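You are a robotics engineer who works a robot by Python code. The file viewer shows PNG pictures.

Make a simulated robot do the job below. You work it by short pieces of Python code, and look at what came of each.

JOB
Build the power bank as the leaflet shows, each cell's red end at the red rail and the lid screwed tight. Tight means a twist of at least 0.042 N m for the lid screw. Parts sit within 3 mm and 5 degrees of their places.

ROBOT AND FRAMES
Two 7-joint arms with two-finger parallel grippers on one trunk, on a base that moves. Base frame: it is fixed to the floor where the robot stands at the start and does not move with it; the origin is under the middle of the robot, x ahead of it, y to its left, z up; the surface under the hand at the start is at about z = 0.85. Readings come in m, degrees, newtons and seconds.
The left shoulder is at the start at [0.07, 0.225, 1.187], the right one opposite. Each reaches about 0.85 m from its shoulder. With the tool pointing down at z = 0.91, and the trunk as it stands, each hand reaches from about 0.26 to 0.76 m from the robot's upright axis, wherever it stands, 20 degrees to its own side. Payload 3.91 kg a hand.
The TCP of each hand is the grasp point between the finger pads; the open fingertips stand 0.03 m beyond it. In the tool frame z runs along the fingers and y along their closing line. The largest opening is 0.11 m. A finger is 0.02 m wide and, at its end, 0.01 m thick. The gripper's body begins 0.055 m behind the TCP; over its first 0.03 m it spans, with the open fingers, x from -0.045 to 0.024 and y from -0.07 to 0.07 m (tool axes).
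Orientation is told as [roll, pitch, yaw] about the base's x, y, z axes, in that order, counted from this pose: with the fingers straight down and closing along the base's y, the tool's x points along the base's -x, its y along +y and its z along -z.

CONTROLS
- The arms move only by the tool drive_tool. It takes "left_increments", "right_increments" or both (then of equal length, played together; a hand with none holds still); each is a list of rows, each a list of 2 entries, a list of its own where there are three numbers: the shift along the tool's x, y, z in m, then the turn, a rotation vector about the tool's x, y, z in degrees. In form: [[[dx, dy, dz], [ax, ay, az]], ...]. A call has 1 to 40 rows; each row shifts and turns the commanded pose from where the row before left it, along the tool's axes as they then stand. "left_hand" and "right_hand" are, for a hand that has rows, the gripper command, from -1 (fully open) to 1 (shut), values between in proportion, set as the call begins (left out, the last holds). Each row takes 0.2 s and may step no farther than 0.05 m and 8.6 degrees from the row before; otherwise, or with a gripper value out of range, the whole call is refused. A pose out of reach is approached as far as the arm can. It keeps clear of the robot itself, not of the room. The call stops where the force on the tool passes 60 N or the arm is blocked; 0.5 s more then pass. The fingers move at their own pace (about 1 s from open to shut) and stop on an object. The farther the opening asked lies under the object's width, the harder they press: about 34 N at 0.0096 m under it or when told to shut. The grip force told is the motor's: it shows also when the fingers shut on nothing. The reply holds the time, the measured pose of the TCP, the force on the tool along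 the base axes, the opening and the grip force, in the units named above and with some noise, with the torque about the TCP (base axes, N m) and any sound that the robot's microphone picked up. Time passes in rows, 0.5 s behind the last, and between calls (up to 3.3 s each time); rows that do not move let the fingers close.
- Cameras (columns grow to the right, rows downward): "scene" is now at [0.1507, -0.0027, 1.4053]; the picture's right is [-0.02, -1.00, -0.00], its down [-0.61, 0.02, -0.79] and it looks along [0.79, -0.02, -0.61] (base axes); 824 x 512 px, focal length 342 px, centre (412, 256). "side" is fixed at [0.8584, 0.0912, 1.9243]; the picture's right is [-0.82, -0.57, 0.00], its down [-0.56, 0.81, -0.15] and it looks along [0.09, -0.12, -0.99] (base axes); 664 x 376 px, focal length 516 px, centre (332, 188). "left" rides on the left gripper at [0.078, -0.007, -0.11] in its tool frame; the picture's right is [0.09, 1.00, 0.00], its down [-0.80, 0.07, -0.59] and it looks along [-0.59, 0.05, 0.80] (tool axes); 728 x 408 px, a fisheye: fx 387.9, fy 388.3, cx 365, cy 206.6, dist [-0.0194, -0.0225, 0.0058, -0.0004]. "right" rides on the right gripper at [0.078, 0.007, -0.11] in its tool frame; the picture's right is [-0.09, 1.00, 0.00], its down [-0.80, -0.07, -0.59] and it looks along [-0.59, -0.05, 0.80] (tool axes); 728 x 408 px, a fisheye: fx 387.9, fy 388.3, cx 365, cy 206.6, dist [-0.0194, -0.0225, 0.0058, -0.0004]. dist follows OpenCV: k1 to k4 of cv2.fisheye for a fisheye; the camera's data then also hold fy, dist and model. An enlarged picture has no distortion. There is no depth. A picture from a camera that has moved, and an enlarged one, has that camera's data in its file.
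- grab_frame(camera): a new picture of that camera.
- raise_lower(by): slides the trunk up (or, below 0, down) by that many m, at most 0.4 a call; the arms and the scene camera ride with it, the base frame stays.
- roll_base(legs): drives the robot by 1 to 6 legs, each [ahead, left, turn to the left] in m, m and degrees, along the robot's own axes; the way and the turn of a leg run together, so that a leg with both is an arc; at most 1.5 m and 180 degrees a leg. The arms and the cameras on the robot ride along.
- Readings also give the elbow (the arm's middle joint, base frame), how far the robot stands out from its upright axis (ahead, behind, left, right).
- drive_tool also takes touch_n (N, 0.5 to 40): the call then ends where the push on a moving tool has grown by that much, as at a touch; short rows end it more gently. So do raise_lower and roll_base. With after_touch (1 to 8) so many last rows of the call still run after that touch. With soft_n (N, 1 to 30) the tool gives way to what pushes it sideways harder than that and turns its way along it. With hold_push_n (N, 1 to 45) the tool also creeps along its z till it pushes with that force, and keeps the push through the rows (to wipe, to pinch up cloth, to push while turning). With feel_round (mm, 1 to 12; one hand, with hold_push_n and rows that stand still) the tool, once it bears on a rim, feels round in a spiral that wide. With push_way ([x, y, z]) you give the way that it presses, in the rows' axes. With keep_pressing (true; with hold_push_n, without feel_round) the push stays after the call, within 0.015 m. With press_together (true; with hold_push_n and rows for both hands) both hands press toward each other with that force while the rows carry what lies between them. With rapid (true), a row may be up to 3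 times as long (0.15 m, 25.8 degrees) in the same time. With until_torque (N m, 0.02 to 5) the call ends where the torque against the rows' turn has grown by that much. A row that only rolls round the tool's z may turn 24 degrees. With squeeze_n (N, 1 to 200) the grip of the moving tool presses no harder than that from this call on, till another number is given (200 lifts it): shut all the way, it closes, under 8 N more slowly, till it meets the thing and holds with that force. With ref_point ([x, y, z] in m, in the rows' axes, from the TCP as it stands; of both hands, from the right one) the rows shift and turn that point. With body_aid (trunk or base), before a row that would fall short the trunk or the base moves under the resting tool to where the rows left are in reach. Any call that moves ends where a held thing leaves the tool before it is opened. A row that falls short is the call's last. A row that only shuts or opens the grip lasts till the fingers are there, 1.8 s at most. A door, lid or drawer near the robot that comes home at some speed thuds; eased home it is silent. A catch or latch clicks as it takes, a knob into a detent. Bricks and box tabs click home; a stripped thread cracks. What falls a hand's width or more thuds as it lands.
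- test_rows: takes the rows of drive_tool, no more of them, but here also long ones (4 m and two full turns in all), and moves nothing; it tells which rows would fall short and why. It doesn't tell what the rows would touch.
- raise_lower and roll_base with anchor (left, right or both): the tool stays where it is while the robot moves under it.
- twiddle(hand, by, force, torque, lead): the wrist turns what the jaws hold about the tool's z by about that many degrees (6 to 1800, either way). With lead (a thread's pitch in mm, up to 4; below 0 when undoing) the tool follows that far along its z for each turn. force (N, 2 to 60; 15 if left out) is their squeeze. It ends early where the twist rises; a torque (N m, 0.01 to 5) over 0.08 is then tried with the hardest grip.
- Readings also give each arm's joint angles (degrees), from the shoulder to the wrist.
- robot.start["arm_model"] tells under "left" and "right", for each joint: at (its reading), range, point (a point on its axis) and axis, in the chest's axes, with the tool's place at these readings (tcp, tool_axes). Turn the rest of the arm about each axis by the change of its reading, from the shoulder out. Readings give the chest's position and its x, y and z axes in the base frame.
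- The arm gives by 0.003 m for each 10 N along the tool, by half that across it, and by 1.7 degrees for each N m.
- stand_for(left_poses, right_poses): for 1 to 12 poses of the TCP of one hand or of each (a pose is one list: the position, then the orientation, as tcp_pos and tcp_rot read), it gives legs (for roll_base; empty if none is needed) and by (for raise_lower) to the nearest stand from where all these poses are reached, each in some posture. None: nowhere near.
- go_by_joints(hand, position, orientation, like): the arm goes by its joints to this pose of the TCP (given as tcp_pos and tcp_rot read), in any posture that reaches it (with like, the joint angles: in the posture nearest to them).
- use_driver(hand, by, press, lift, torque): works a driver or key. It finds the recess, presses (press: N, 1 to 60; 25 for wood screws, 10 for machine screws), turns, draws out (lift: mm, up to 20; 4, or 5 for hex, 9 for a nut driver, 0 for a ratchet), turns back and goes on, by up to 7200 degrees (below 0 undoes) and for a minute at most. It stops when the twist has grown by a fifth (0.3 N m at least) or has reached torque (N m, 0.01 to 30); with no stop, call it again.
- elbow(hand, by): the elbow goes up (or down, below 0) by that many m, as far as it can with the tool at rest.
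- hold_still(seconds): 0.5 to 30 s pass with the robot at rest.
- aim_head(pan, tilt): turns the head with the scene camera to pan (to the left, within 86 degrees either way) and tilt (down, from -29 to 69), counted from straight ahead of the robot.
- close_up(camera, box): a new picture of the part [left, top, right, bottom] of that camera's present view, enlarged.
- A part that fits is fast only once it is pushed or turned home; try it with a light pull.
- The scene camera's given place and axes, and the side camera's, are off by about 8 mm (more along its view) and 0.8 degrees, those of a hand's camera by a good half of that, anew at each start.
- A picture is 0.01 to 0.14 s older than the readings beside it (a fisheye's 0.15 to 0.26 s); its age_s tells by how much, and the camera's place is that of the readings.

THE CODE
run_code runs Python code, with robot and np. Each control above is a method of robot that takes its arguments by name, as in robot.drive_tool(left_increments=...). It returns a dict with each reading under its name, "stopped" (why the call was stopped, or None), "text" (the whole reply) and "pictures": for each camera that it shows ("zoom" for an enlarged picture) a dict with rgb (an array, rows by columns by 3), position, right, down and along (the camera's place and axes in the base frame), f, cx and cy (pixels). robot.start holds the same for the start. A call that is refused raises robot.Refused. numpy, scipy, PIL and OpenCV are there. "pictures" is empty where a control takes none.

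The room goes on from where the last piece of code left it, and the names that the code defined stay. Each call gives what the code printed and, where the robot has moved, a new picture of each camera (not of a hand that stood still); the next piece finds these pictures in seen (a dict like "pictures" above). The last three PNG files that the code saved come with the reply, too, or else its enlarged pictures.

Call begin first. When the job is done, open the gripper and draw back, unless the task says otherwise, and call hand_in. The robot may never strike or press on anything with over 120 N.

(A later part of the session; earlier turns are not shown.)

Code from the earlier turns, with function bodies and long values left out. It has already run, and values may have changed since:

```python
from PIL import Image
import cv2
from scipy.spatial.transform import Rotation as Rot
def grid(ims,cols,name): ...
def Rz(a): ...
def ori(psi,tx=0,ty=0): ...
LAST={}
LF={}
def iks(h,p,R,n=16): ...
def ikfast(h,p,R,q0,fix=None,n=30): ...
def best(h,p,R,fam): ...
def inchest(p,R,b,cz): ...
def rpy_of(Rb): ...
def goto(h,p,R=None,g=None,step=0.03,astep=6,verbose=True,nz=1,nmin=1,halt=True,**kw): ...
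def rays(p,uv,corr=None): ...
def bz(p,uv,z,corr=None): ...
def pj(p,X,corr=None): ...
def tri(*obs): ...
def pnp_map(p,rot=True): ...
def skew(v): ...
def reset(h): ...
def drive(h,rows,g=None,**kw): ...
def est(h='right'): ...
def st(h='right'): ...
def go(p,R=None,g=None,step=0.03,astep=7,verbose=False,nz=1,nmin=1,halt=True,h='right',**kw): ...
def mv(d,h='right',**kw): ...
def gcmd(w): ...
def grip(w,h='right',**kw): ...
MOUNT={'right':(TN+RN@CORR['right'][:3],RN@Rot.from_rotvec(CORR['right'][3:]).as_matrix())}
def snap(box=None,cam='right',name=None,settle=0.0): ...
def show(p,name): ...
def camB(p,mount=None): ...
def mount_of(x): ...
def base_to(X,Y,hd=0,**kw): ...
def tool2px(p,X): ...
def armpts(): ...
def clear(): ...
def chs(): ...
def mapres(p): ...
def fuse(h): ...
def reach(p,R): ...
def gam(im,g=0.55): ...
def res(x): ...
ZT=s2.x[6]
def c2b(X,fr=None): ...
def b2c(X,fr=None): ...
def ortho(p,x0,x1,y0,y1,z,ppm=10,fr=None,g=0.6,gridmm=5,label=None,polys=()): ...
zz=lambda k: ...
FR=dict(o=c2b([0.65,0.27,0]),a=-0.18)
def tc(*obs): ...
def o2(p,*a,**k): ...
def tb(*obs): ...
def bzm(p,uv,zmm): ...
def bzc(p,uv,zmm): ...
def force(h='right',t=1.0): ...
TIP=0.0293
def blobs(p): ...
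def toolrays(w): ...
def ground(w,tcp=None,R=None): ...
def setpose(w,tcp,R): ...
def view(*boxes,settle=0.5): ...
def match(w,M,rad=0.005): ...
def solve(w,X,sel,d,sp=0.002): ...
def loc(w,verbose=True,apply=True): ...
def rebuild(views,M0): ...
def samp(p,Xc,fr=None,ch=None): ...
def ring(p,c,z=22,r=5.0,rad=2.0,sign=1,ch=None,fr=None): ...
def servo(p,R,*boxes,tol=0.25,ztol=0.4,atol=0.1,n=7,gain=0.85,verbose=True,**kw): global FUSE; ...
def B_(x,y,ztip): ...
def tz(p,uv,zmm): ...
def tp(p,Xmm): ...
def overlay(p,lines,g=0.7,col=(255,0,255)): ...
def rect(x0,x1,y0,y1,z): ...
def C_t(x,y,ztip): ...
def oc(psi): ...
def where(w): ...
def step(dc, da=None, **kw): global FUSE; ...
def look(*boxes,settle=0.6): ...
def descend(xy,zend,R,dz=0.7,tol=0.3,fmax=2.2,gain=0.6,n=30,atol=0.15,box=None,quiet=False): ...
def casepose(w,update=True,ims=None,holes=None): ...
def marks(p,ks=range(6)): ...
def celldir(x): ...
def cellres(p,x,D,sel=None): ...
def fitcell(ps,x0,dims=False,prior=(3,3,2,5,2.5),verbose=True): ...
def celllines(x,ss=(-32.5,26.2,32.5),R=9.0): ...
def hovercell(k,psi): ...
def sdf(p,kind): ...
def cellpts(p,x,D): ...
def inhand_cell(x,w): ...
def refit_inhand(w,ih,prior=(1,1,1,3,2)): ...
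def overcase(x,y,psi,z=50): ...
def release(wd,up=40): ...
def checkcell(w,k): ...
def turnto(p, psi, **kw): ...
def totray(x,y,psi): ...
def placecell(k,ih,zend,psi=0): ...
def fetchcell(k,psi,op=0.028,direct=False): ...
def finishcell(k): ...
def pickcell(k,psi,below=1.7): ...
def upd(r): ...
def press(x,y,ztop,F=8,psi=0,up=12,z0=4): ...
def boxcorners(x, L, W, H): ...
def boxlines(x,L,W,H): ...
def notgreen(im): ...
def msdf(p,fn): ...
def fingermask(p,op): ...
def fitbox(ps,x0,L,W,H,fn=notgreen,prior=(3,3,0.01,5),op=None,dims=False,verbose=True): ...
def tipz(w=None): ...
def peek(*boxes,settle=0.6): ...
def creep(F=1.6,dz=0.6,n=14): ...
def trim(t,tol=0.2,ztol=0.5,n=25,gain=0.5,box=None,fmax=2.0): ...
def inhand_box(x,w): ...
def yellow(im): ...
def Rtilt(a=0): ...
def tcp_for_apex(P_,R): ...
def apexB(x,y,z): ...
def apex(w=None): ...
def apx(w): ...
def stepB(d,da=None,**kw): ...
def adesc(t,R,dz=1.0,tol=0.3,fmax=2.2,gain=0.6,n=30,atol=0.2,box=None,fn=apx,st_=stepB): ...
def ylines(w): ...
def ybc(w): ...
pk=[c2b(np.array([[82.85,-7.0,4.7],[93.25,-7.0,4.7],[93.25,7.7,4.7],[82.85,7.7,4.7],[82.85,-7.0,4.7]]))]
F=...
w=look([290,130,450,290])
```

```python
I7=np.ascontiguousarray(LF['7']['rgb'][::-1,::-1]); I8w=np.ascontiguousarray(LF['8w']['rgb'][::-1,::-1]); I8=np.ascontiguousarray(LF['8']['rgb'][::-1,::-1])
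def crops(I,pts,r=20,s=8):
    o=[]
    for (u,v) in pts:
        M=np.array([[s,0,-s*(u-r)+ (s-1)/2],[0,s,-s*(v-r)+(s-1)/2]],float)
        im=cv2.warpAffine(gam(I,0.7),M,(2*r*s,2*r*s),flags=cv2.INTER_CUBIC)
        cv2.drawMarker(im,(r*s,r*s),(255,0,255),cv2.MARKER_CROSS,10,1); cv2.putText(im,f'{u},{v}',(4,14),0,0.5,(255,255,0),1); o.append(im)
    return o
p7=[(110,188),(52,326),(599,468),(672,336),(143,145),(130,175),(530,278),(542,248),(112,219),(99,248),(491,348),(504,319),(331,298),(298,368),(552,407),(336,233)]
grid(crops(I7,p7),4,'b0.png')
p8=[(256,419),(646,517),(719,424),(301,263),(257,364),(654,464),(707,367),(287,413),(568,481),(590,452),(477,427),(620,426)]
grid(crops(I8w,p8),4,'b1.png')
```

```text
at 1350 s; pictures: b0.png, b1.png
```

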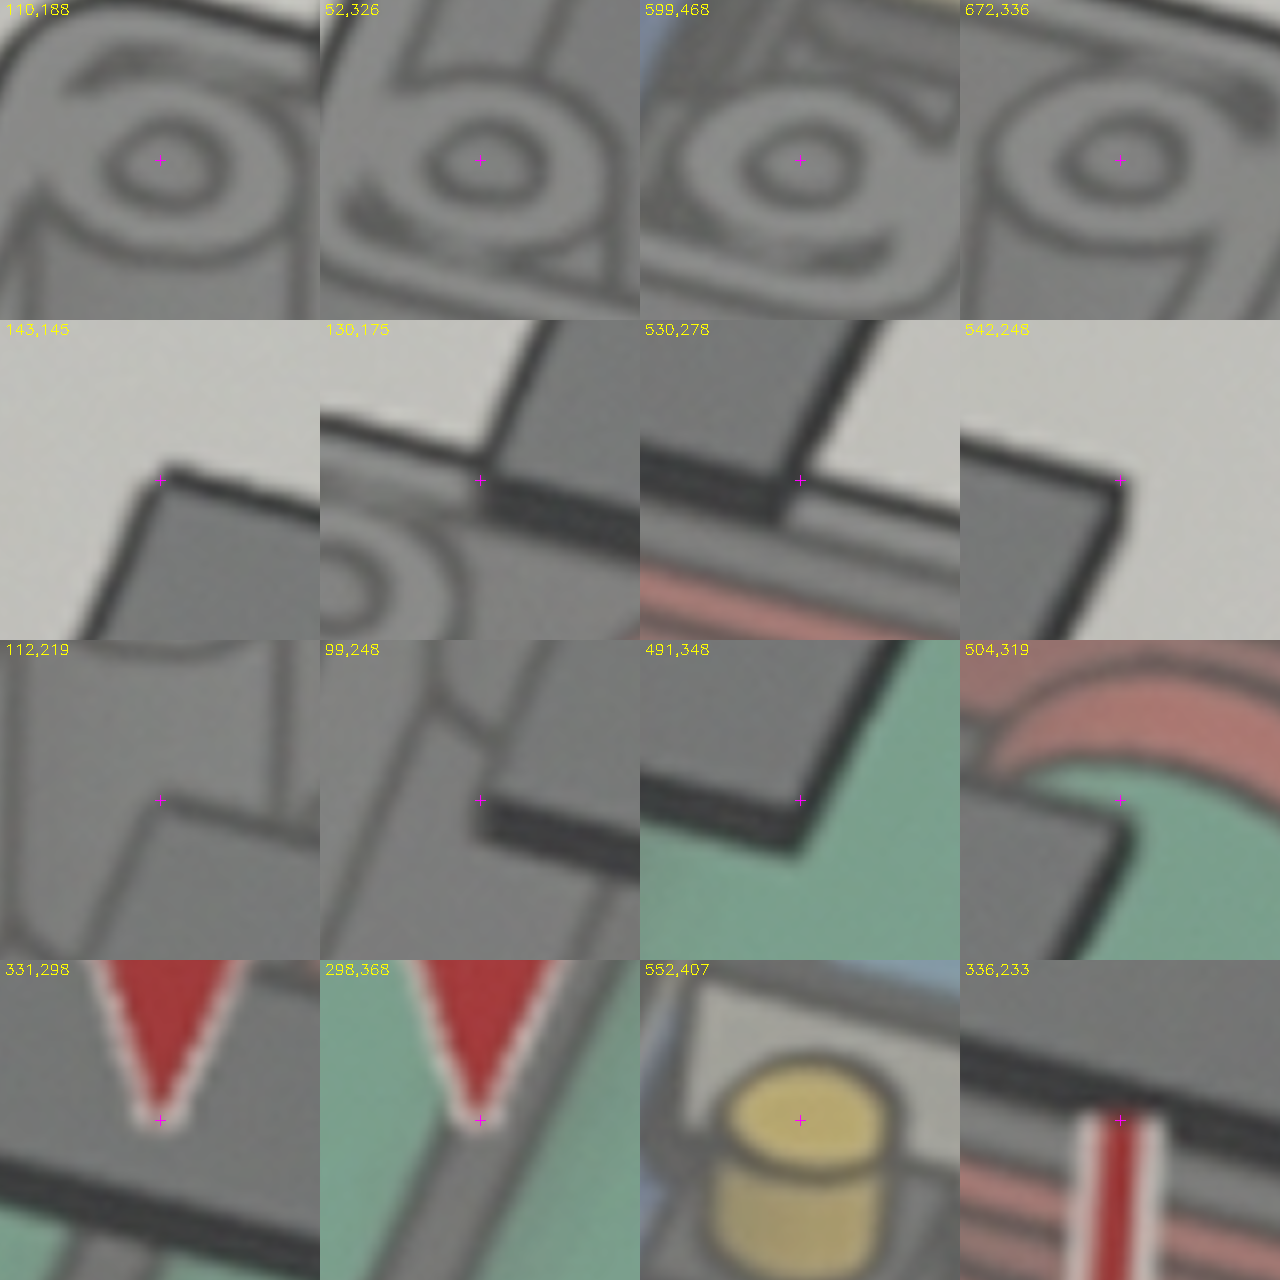

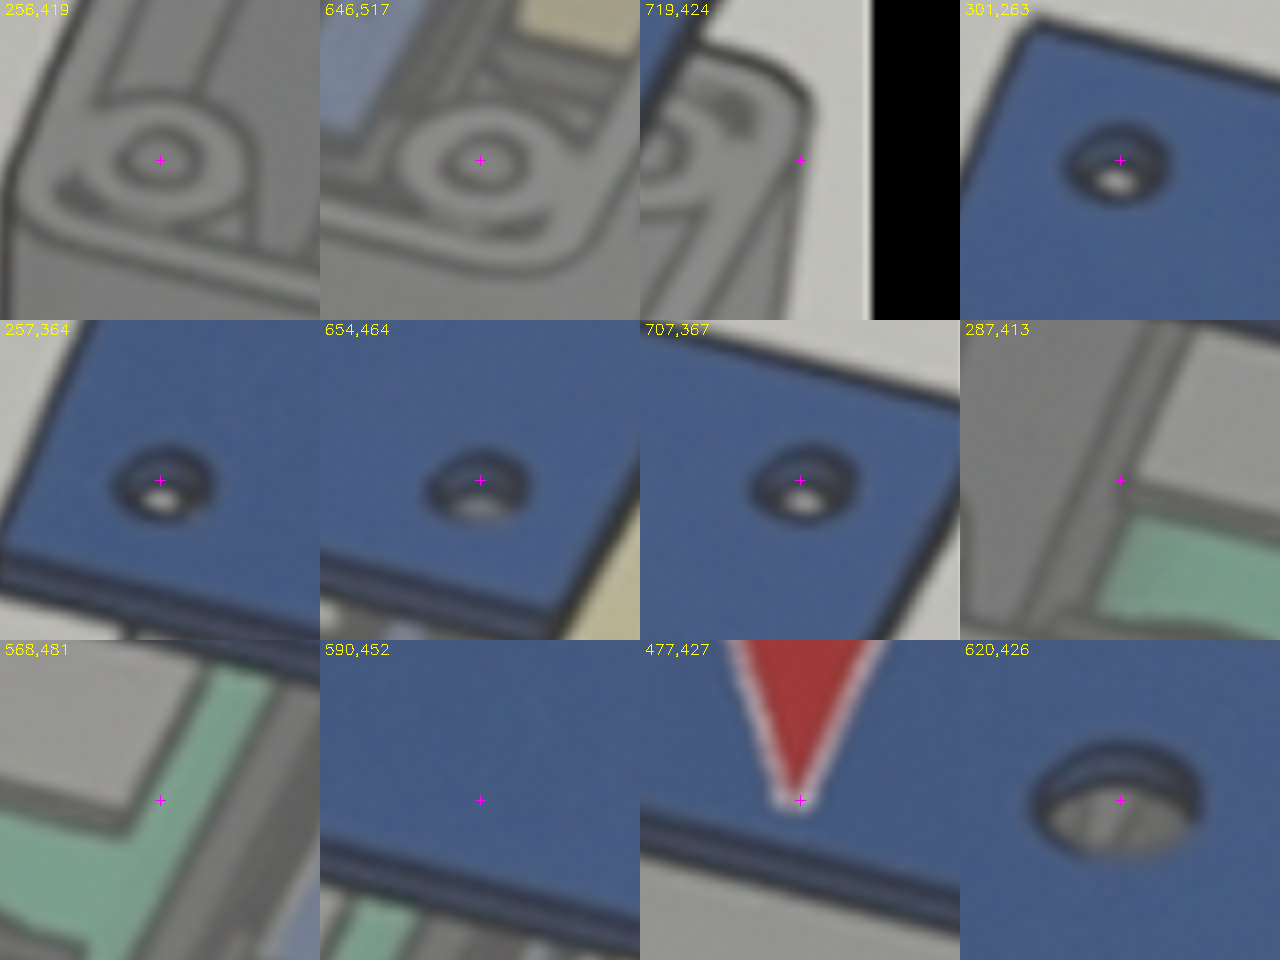

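```python
Hh=np.array([[-89.2,32.5],[-89.2,-32.5],[89.2,-32.5],[89.2,32.5]])
q7=np.array([(111.0,188.75),(53.0,326.5),(599.6,468.75),(672.75,336.0)])
H7=cv2.getPerspectiveTransform(q7.astype('f4'),Hh.astype('f4'))
def ap(H,p): p=np.c_[np.atleast_2d(p),np.ones(len(np.atleast_2d(p)))]@H.T; return np.round(p[:,:2]/p[:,2:],2)
print('arrows',ap(H7,[(331,298.5),(297.8,368.5)]))
print('back',ap(H7,[(143.6,143.9),(130.6,174.5),(527.6,278.5),(542,248.6)]))
print('front',ap(H7,[(112,218.7),(99.5,248.3),(490,349.8),(504.5,321.7)]))
print('button',ap(H7,[(553,406.5)]))
X=np.array([[-89.2,-32.5,0],[89.2,-32.5,0],[89.2,32.5,0],[-89.2,32.5,30],[-89.2,-32.5,30],[89.2,-32.5,30],[89.2,32.5,30]])
U=np.array([(256,419),(646.5,517.4),(700.5,423.2),(300.7,263.5),(257.3,364.7),(653.8,465),(707.6,367.6)])
A=[];b=[]
for x,u in zip(X,U):
    A+= [np.r_[x,1,0,0,0,0,-u[0]*x],np.r_[0,0,0,0,x,1,-u[1]*x]]; b+=list(u)
s=np.linalg.lstsq(np.array(A),np.array(b),rcond=None)[0]; P8=np.r_[s,1].reshape(3,4); pr=np.c_[X,np.ones(7)]@P8.T; print(np.round(pr[:,:2]/pr[:,2:]-U,2))
H8=np.linalg.inv(P8[:,[0,1,3]]); print('front strip edge',ap(H8,[(288.3,413.4),(563.8,482.3)]))
H8l=np.linalg.inv(np.c_[P8[:,:2],P8[:,3]+30*P8[:,2]]); print('lid small hole',ap(H8l,[(619.6,426)]),'big',ap(H8l,[(637.5,392)]))
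```

```text
arrows [[-12.64  10.71]
 [-12.6  -23.01]]
back [[-85.34  54.35]
 [-85.35  40.48]
 [ 40.06  40.55]
 [ 39.78  54.35]]
front [[-85.31  20.17]
 [-85.3    6.35]
 [ 39.8    6.59]
 [ 39.81  20.06]]
button [[ 66.19 -10.65]]
[[-0.02  0.04]
 [ 0.28  0.07]
 [-0.27 -0.12]
 [-0.02  0.02]
 [ 0.03 -0.06]
 [-0.3  -0.06]
 [ 0.29  0.1 ]]
front strip edge [[-77.06 -24.06]
 [ 47.95 -23.71]]
lid small hole [[ 67.23 -14.37]] big [[67.01  8.22]]
at 1350 s; pictures: none, as the robot has not moved
```

```python
FOAM=[(-14.6,17.0),(-14.6,-17.0)]
mv([30,0,20])
go(B_(-313,327.5,60),ori(270),g=gcmd(0.03),step=0.012,astep=3,verbose=True)
wa=look([250,0,510,260],[300,120,420,240]); print(wa['n'],clear())
grid([gam(z['rgb'],0.8) for z in wa['z']],2,'b0.png')
```

```text
R p [-313.   327.5  942. ] rd [ 1.3 -0.9 -0.1] rot [ -0.01   0.01 -89.99] F [ 0.6  0.7 -0.5] open 30.2 grip 0.1 q [  87   81 -110   87  -67    1 -132]
10 [np.float64(0.201), np.float64(0.244)]
at 1355 s; pictures: scene, right, side, b0.png
```

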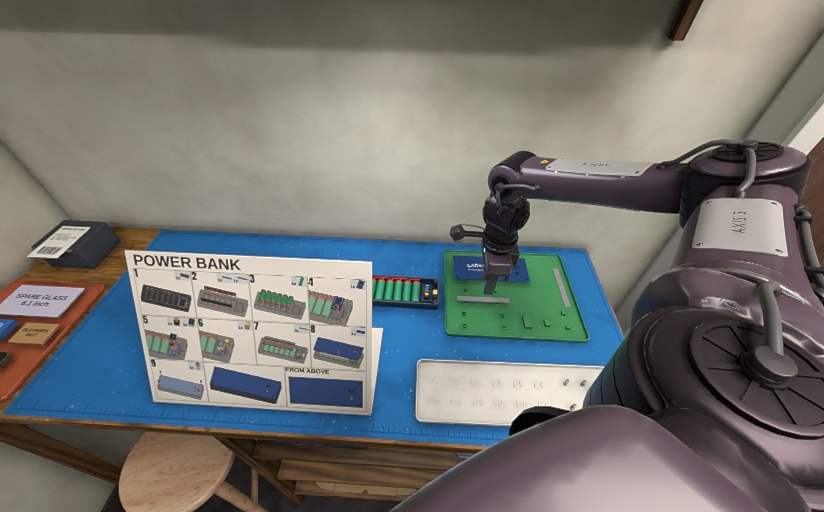

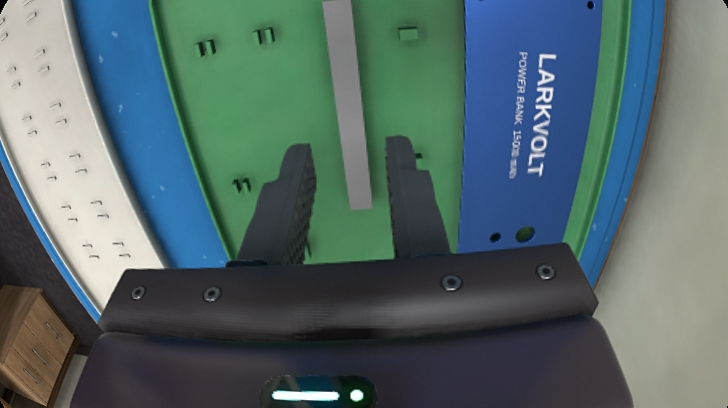

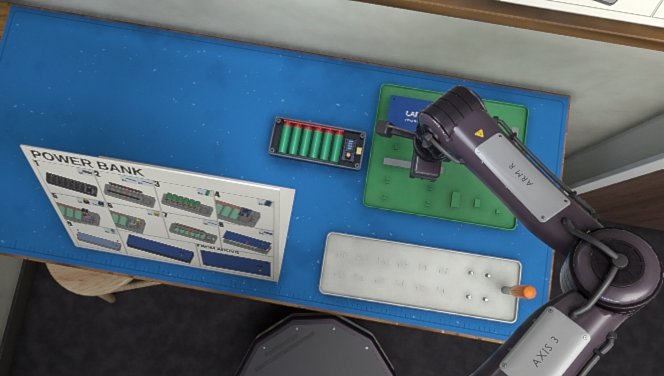

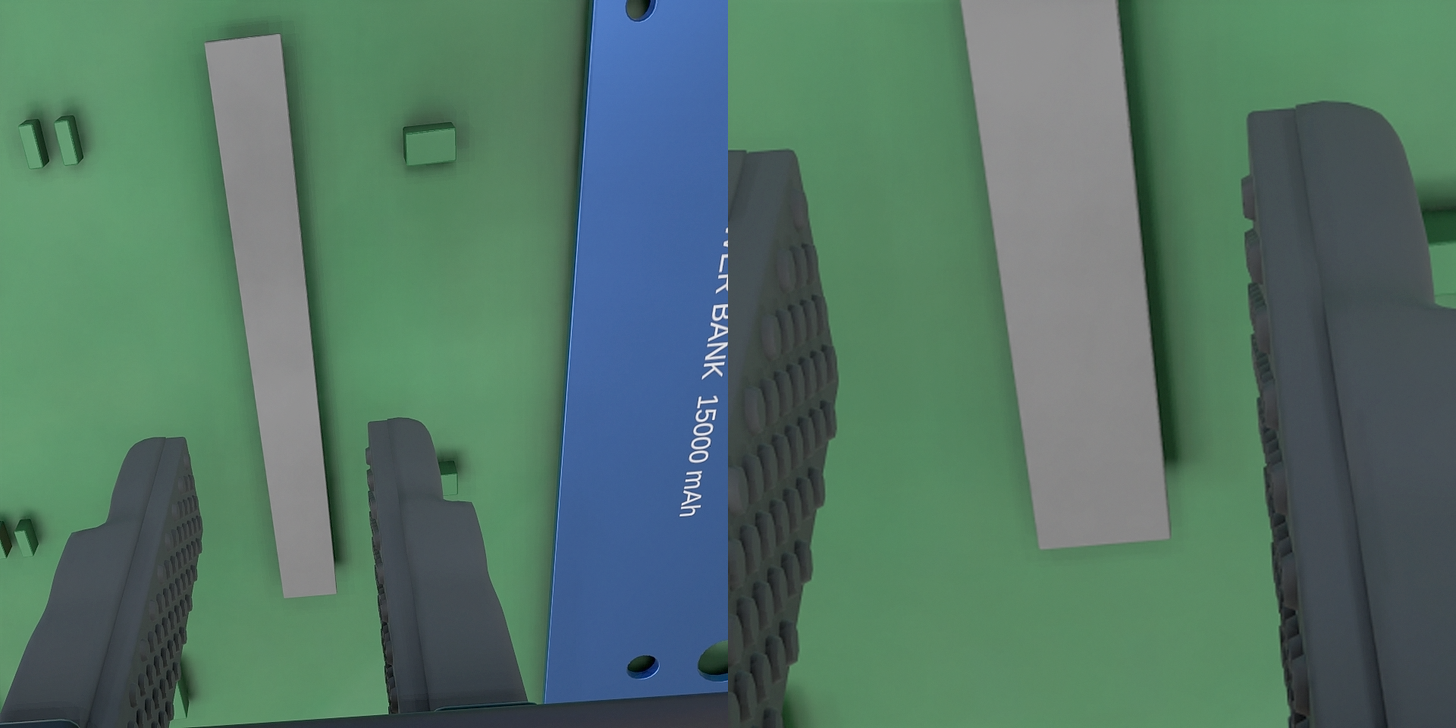

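```python
def boxfor(P,m=25):
    # fisheye picture box around bench points, from the present hand pose
    p,R=est(); t,Rm=MOUNT['right']; Xc=((np.atleast_2d(P)-p)@R-t)@Rm
    r=np.hypot(Xc[:,0],Xc[:,1]); th=np.arctan2(r,Xc[:,2]); td=th*(1-0.0194*th**2-0.0225*th**4+0.0058*th**6)
    u=365+387.9*td*Xc[:,0]/r; v=206.6+388.3*td*Xc[:,1]/r
    cu,cv=(u.min()+u.max())/2,(v.min()+v.max())/2; h=min(max(u.max()-u.min(),v.max()-v.min())/2+m,203)
    cu=np.clip(cu,h,728-h); cv=np.clip(cv,h,408-h)
    return [int(cu-h),int(cv-h),int(cu+h),int(cv+h)]
def PB(x,y,z): return np.array([x/1000,y/1000,ZT+z/1000])
F1=np.array([PB(-250,321.2,10),PB(-249.8,335.4,10),PB(-376.2,334.1,10),PB(-375.8,320,10)])
V=[]
for xyz in [(-325,262,45),(-325,385,45),(-330,327.5,45)]:
    go(B_(*xyz),ori(270),g=gcmd(0.09))
    w=look(boxfor(F1[:2],35),boxfor(F1[2:],35)); V.append(w); print(w['n'])
grid([overlay(z,[F1[[0,1,2,3,0]]]) for w in V for z in w['z']],2,'b1.png')
im=Image.open('b1.png'); im.resize((im.width*2//3,im.height*2//3),Image.LANCZOS).save('b1.png')
```

```text
6
5
12
at 1361 s; pictures: scene, right, side, b1.png
```

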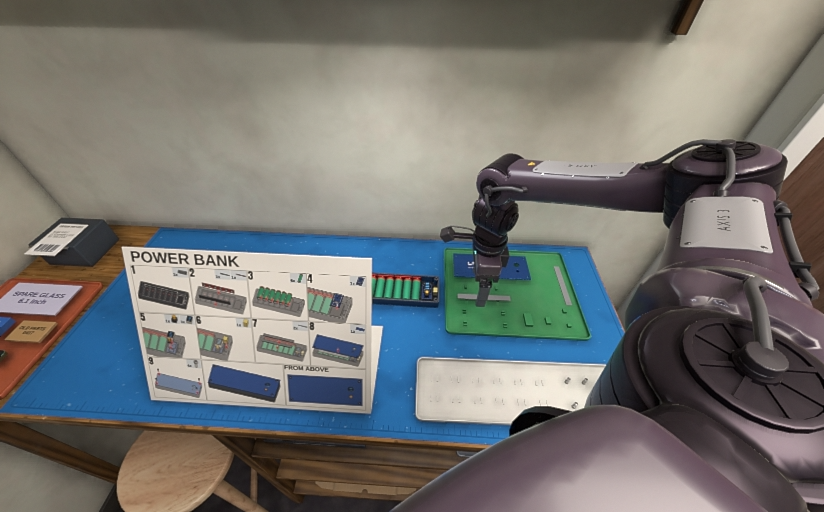

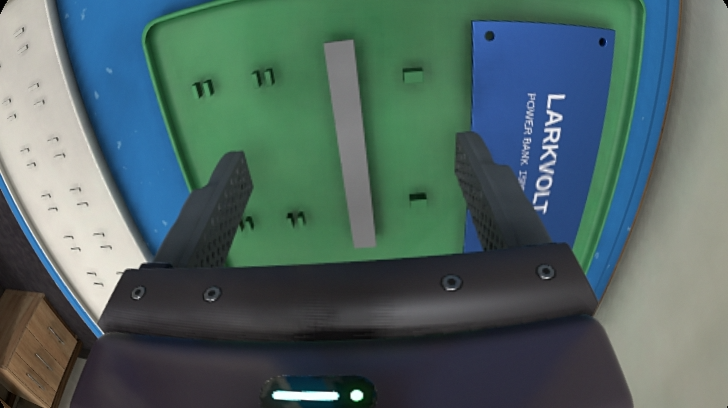

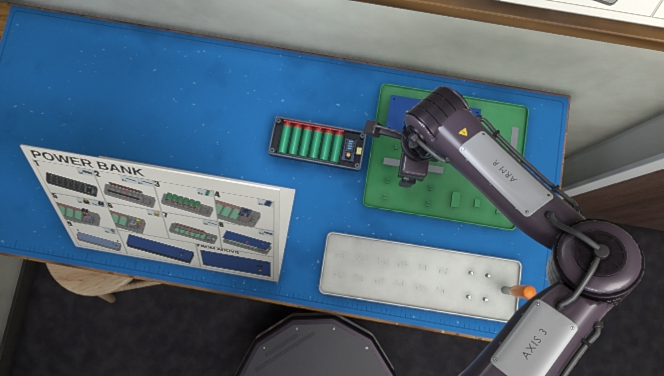

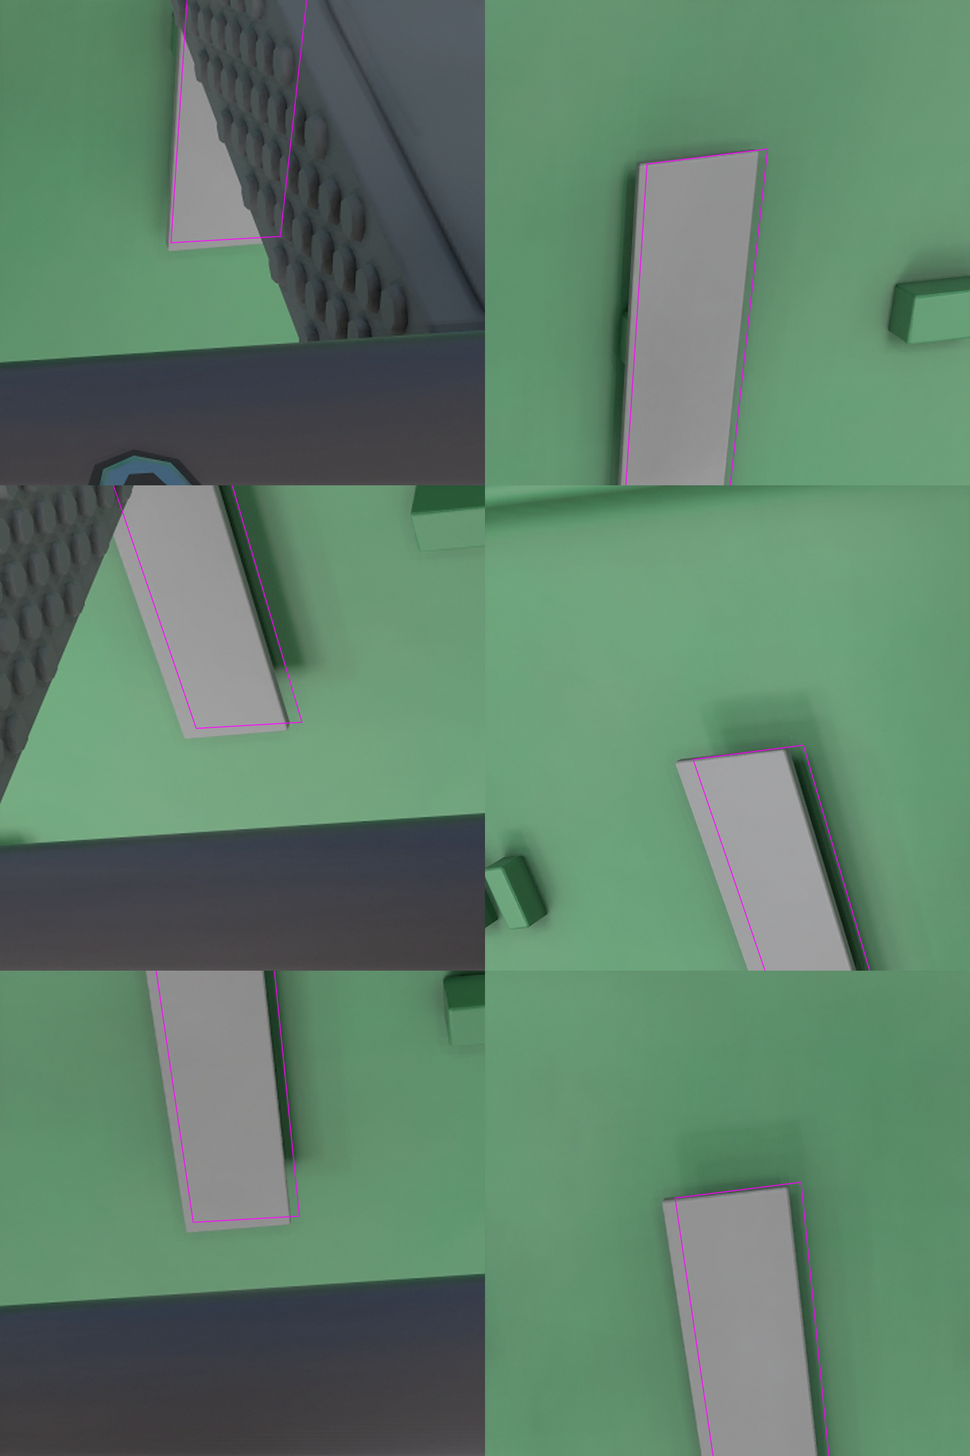

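```python
ps=[z for w in V for z in w['z']]
f1=fitbox(ps,[-312.5,326.2,9.5,0.5],126,14,1.5,dims=True,prior=(3,3,3,5),op=0.09)
grid([overlay(z,boxlines(f1,126,14,1.5)) for z in ps],2,'b0.png')
im=Image.open('b0.png'); im.resize((im.width*2//3,im.height*2//3),Image.LANCZOS).save('b0.png')
```

```text
  box [-313.31  326.4    10.88    0.74   -0.3    -0.13] n [14, 39, 25, 30, 27, 33] med 0.052
at 1361 s; pictures: b0.png
```

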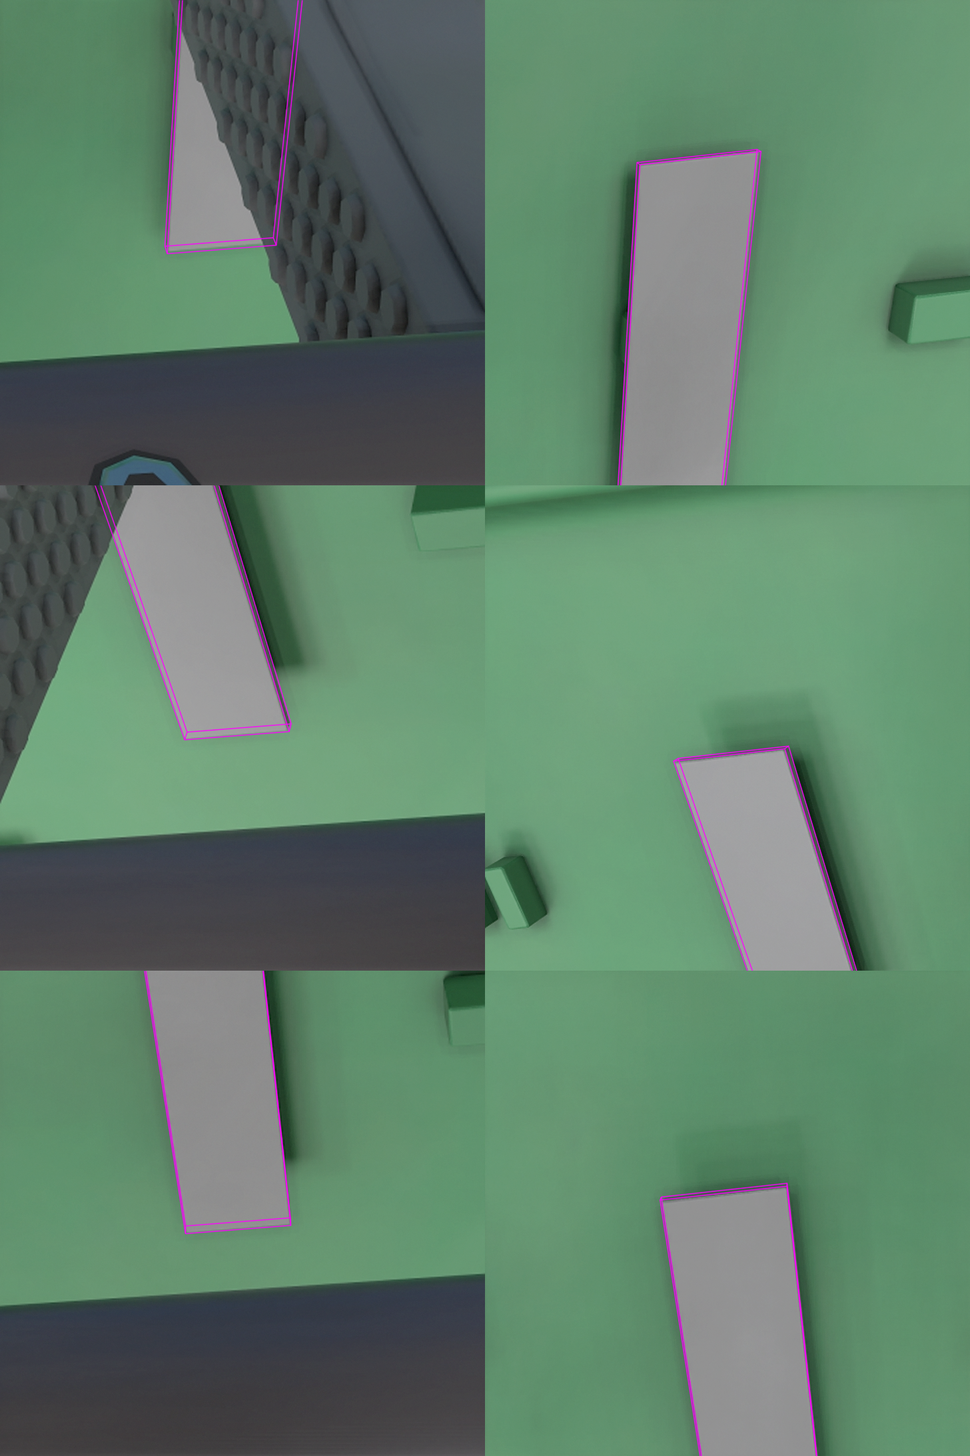

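```python
def tipB(w): return (w['tcp']+w['R']@[0,0,TIP]-[0,0,ZT])*1000
def tipC(w): return b2c(w['tcp']+w['R']@[0,0,TIP])
R1=ori(270+f1[3])
go(B_(f1[0],f1[1],22),R1,g=gcmd(0.024)); 
w=adesc([f1[0],f1[1],10.0],R1,dz=3.0,tol=0.6,fn=tipB,box=[290,70,450,230])
Image.fromarray(overlay(w['z'][0],boxlines(f1,126,14,1.5))).save('b1.png'); print(LAST['right_opening'])
```

```text
[-312.11  326.38   22.37] [ 0.   -0.03 -0.07] [ 0.  -0.1  0. ] 6
   [-313.65  325.84   22.98] [ 0.02 -0.03 -0.07] [-0.4  0.4 -0.4] 6
   [-313.09  326.54   19.95] [ 0.01 -0.03 -0.09] [-0.4 -0.4  0.2] 6
   [-312.36  326.81   16.99] [ 0.01 -0.03 -0.1 ] [-0.4  0.3  0.1] 6
   [-312.34  326.78   16.98] [ 0.   -0.02 -0.11] [-0.1  0.4  0.1] 6
   [-313.56  325.81   17.01] [ 0.   -0.01 -0.11] [0.6 0.7 0.2] 6
   [-313.84  326.84   14.07] [-0.01 -0.01 -0.11] [0.2 0.2 0.3] 6
   [-313.19  326.75   11.04] [-0.02 -0.01 -0.13] [-0.1  0.4 -0.8] 6
   [-313.27  326.7     9.92] [-0.03  0.01 -0.12] [-0.   0.1  0.1] 6
0.0243
at 1373 s; pictures: scene, right, side, b1.png
```

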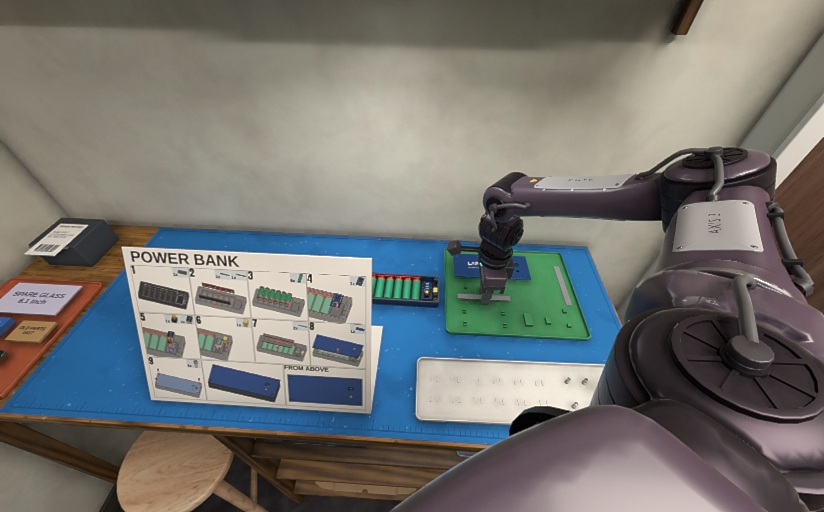

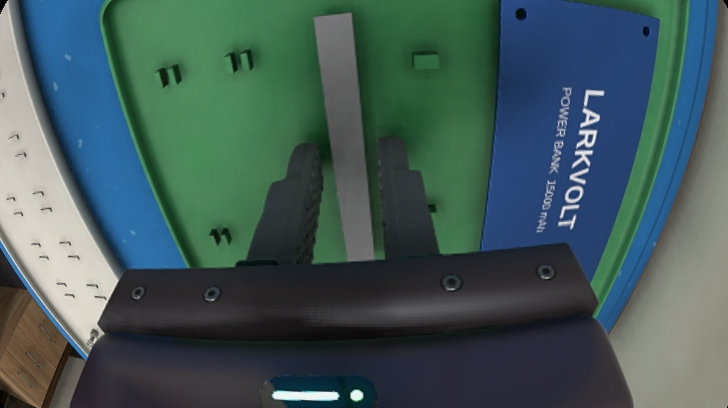

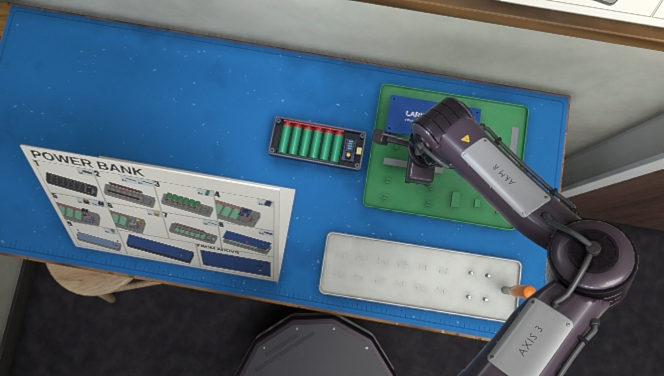

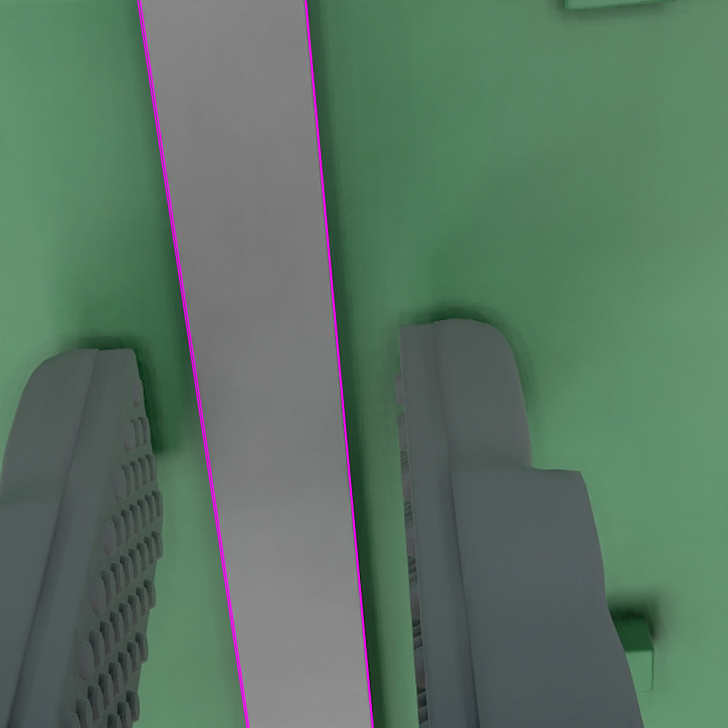

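```python
grip(0,squeeze_n=10); upd(robot.hold_still(seconds=0.6)); st()
w=look([230,0,490,260]); print(tipB(w),w['F']); wg=w
def attach(wg,x,cy=True):
    c=wg['R'].T@(PB(*x[:3])-wg['tcp']); Rr=wg['R'].T@Rz(x[3]); print('in hand',np.round(c*1000,2),np.round(Rot.from_matrix(Rr).as_euler('xyz',degrees=True),2))
    if cy: c[1]=0
    return c,Rr
def hlines(w,IH,L,W,H):
    c=np.array([[sx*L/2,sy*W/2,z] for z in (0,H) for sx,sy in((-1,-1),(1,-1),(1,1),(-1,1))])/1000
    c=w['tcp']+(IH[0]+c@IH[1].T)@w['R'].T
    return [c[[0,1,2,3,0]],c[[4,5,6,7,4]]]+[c[[i,i+4]] for i in range(4)]
IH=attach(wg,f1)
mv([0,0,6],step=0.002); mv([0,0,30],step=0.005); w=look([230,0,490,260]); print(LAST['right_opening'])
grid([overlay(wg['z'][0],hlines(wg,IH,125.7,13.9,1.5)),overlay(w['z'][0],hlines(w,IH,125.7,13.9,1.5))],2,'b0.png')
```

```text
R p [-313.3  326.7  892. ] rd [ 0.4 -0.8  0.5] rot [  0.02   0.02 -89.12] F [1.5 0.8 0.3] open 13.2 grip 9.2 q [  80   77 -109   83  -61    1 -132]
[-313.522   326.7458   10.8562] [-0.0423 -0.0906 -0.7   ]
in hand [-0.2  -0.35 29.28] [ 180.     -0.04 -179.88]
0.0132
at 1380 s; pictures: scene, right, side, b0.png
```

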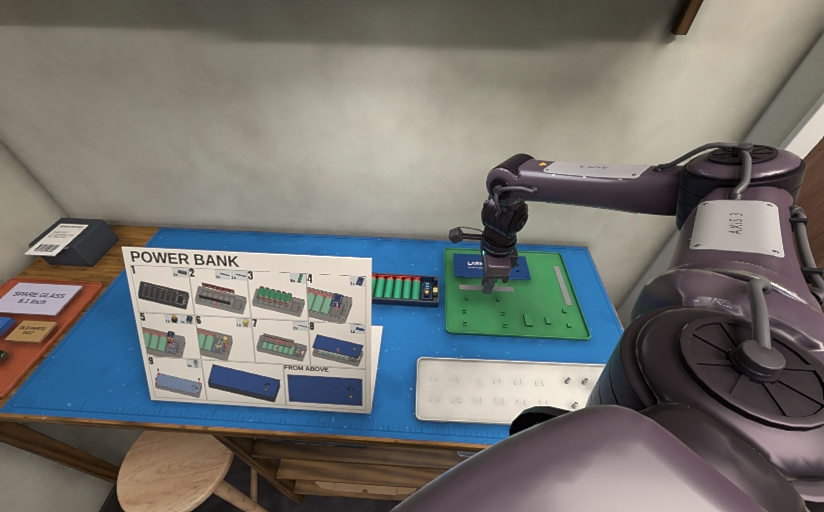

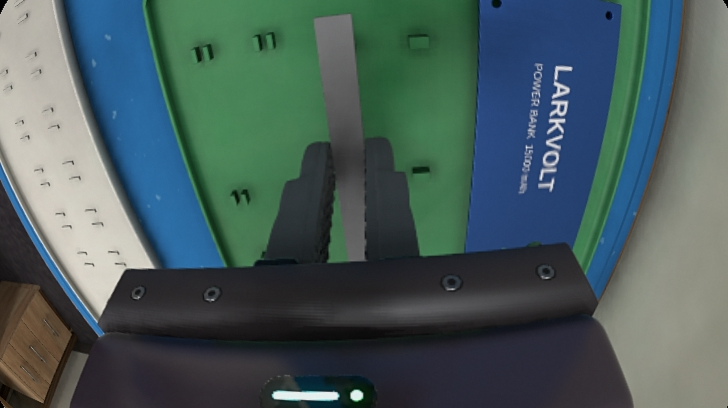

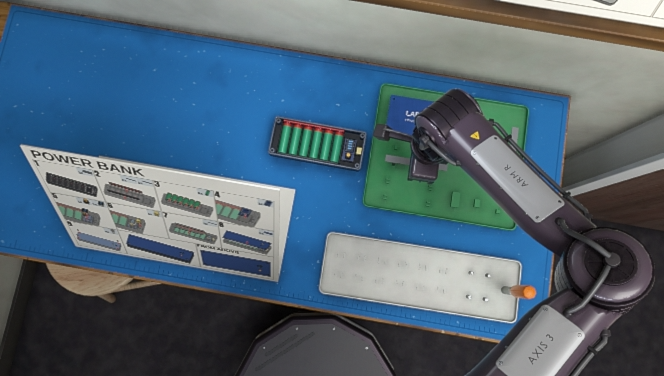

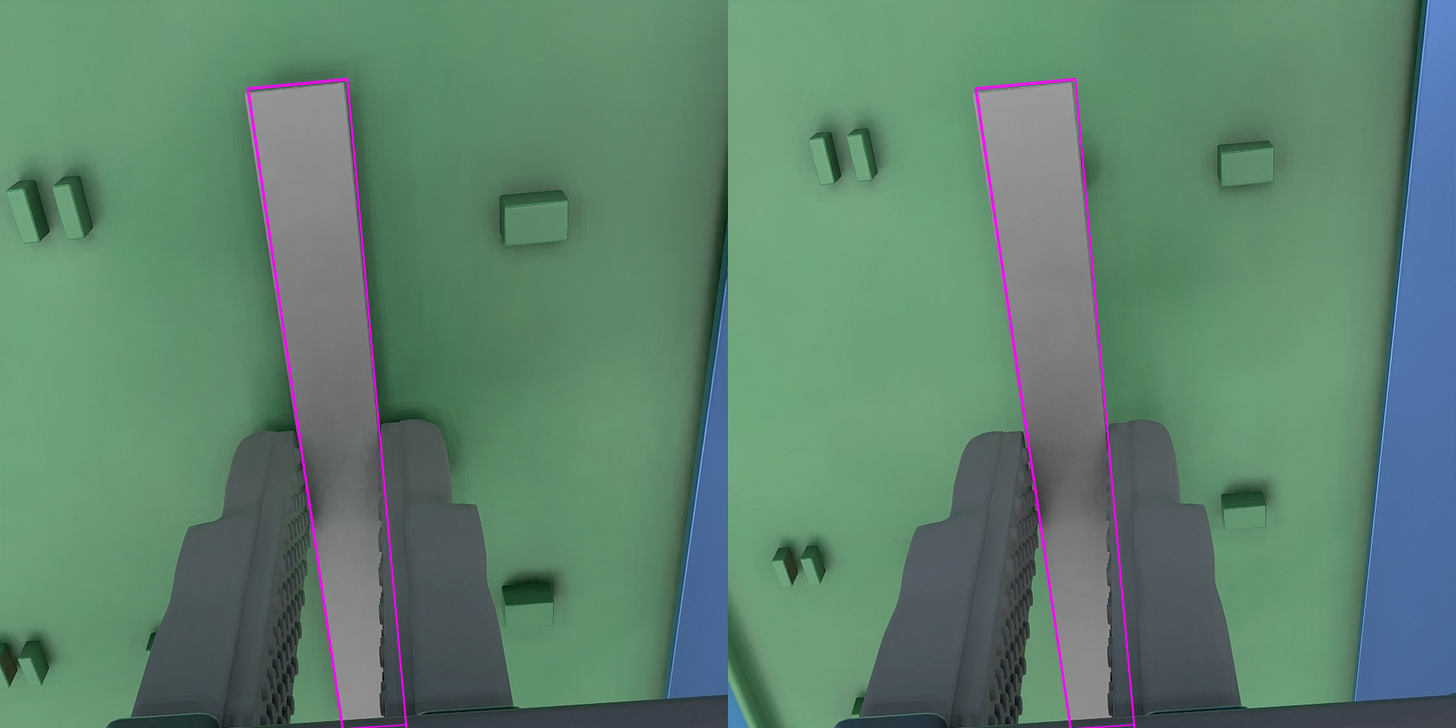

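```python
def hc(w): return b2c(w['tcp']+w['R']@IH[0])
RF=Rz(FR['a'])@IH[1].T
go(c2b([-14.6,17,46])-RF@IH[0],RF,step=0.015,verbose=True); print(clear())
w=look([230,0,490,260],[340,40,480,180]); print(w['n'],hc(w))
def cl(*p): return c2b(np.array(p,float))
L_=[(cl([-78.5,y,z],[49.3,y,z]),c) for y,z,c in[(34.9,20,(0,255,255)),(38.2,22.4,(255,255,0)),(40.5,22.4,(255,255,0))]]
grid([overlay(z,hlines(w,IH,125.7,13.9,1.5)+L_) for z in w['z']],2,'b1.png')
```

```text
R p [-534.   352.9  928.1] rd [-0.2 -0.5  1.2] rot [  0.05   0.02 -89.98] F [ 0.4 -0.5  0. ] open 13.2 grip 9.4 q [  85   42 -108   59  -70    7 -119]
[np.float64(0.117), np.float64(0.305)]
36 [-15.1661  17.3682  46.4202]
at 1384 s; pictures: scene, right, side, b1.png
```

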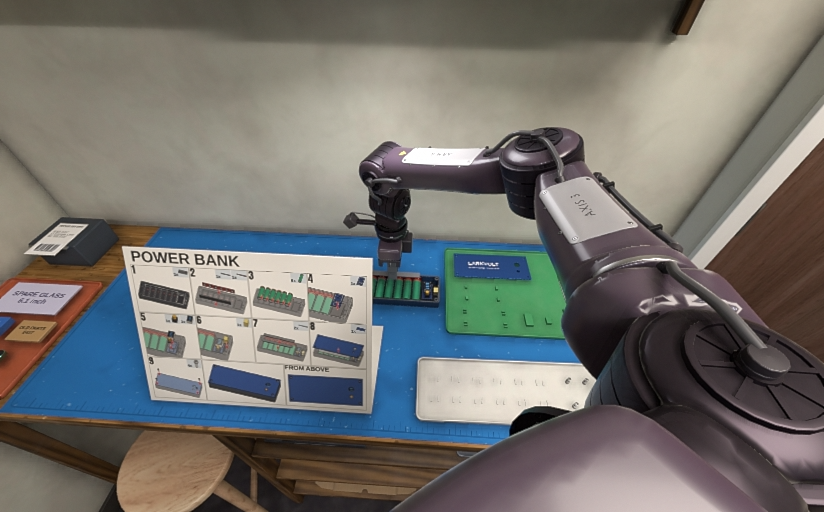

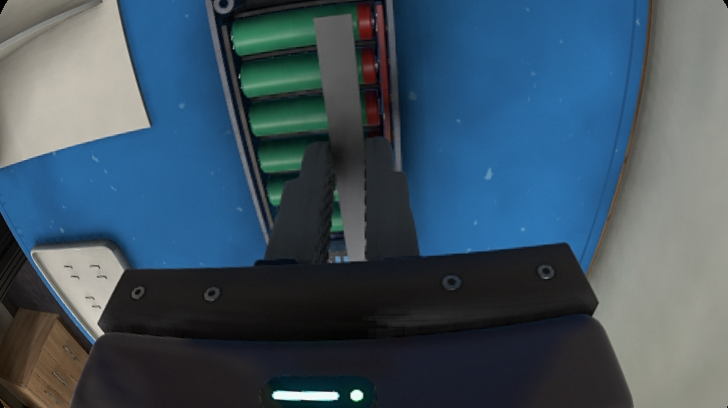

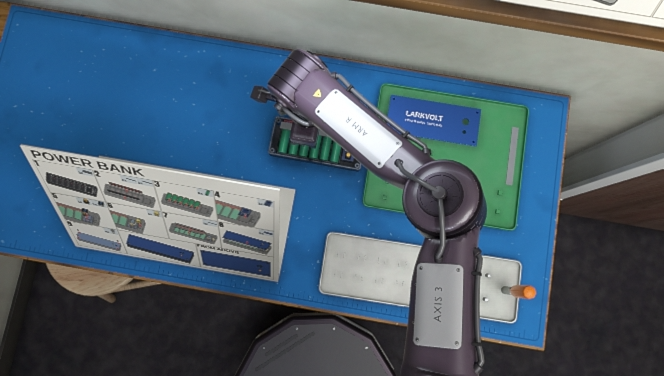

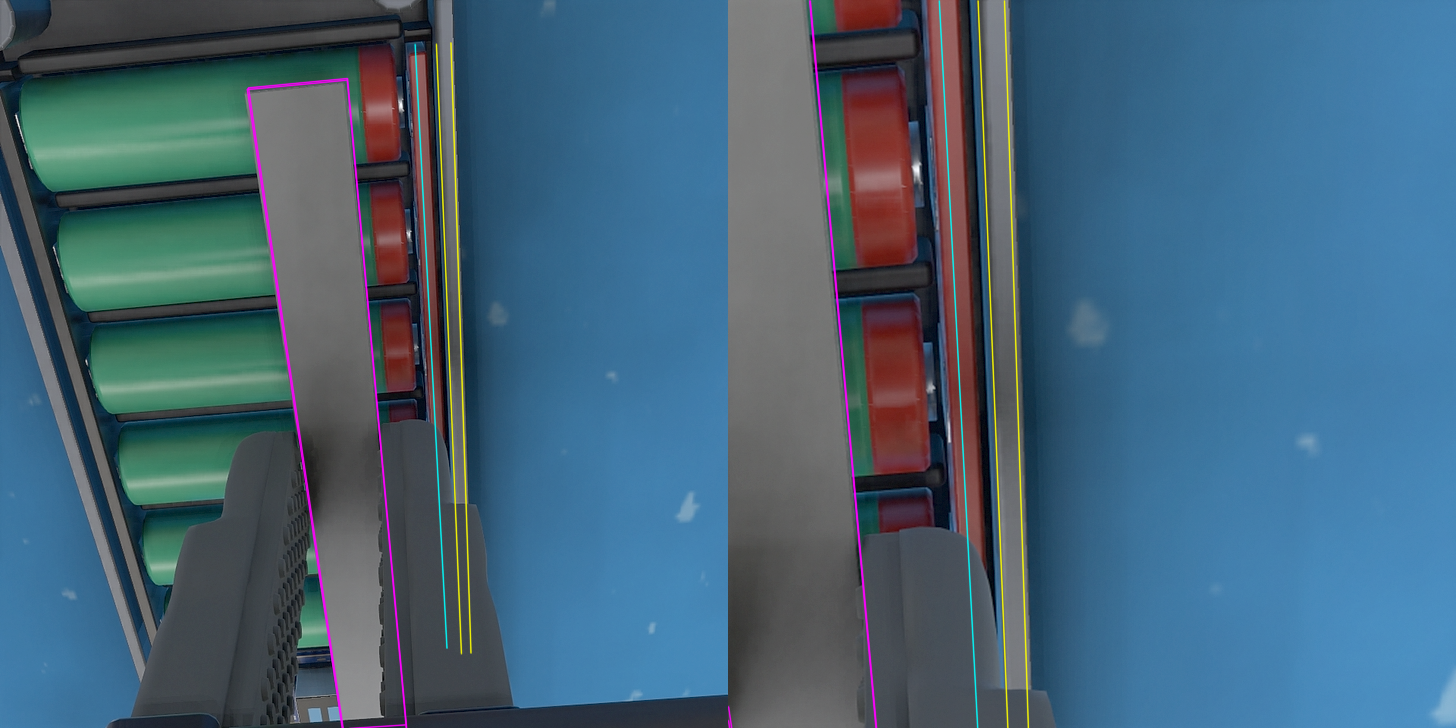

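```python
go(c2b([-14.6,17,27])-RF@IH[0],RF,step=0.004)
w=adesc([-14.6,17,22.0],RF,dz=2.0,tol=0.5,fn=hc,st_=step)
w=adesc([-14.6,17,18.5],RF,dz=0.6,tol=0.6,fn=hc,st_=step,fmax=1.6,box=[230,0,490,260],n=12)
Image.fromarray(overlay(w['z'][0],hlines(w,IH,125.7,13.9,1.5)+L_)).save('b0.png')
```

```text
[-14.37  17.16  25.6 ] [-0.15  0.16  0.07] [-1.2  0.5  0.5] 23
   [-14.1   17.55  24.44] [-0.14  0.19  0.07] [-0.6 -0.9 -0.1] 30
   [-15.09  17.57  24.62] [-0.14  0.18  0.07] [ 0.1 -0.  -0.2] 28
   [-15.01  17.6   24.6 ] [-0.14  0.18  0.08] [-0.4 -1.3 -0.1] 31
   [-13.92  16.86  24.78] [-0.15  0.19  0.08] [-0.6 -0.1  0.1] 30
   [-13.87  16.79  24.74] [-0.15  0.19  0.08] [ 0.1 -0.7 -0.5] 31
   [-14.84  16.8   24.9 ] [-0.14  0.19  0.07] [-0.  -0.8 -0.2] 29
   [-14.66  16.31  22.51] [-0.14  0.19  0.07] [ 1.  -0.   0.1] 30
   [-13.59  16.58  22.7 ] [-0.15  0.19  0.09] [-0.8 -0.6 -0.2] 31
   [-14.57  16.57  22.87] [-0.15  0.18  0.07] [ 0.5  0.8 -0.4] 30
   [-15.47  17.62  21.99] [-0.16  0.19  0.08] [ 0.7 -0.1 -0.6] 27
   [-14.84  17.2   21.69] [-0.15  0.18  0.08] [-0.8 -0.8  0.3] 28
   [-14.83  17.19  21.68] [-0.15  0.19  0.07] [ 0.6 -0.3  0.2] 28
   [-14.63  16.34  20.77] [-0.15  0.19  0.08] [-0.   0.1 -0.2] 28
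   [-14.51  17.35  21.11] [-0.15  0.18  0.08] [ 0.6 -0.2  0.2] 28
   [-14.49  17.31  21.07] [-0.14  0.18  0.08] [-0.4 -0.3 -1. ] 26
   [-15.29  16.48  20.12] [-0.17  0.15  0.05] [-0.8  0.5  0.4] 27
   [-15.19  16.54  20.13] [-0.18  0.14  0.06] [-0.2  0.5  0.6] 26
   [-14.95  17.57  20.07] [-0.22  0.09  0.03] [-1.3  0.1  2.2] 25
at 1407 s; pictures: scene, right, side, b0.png
```

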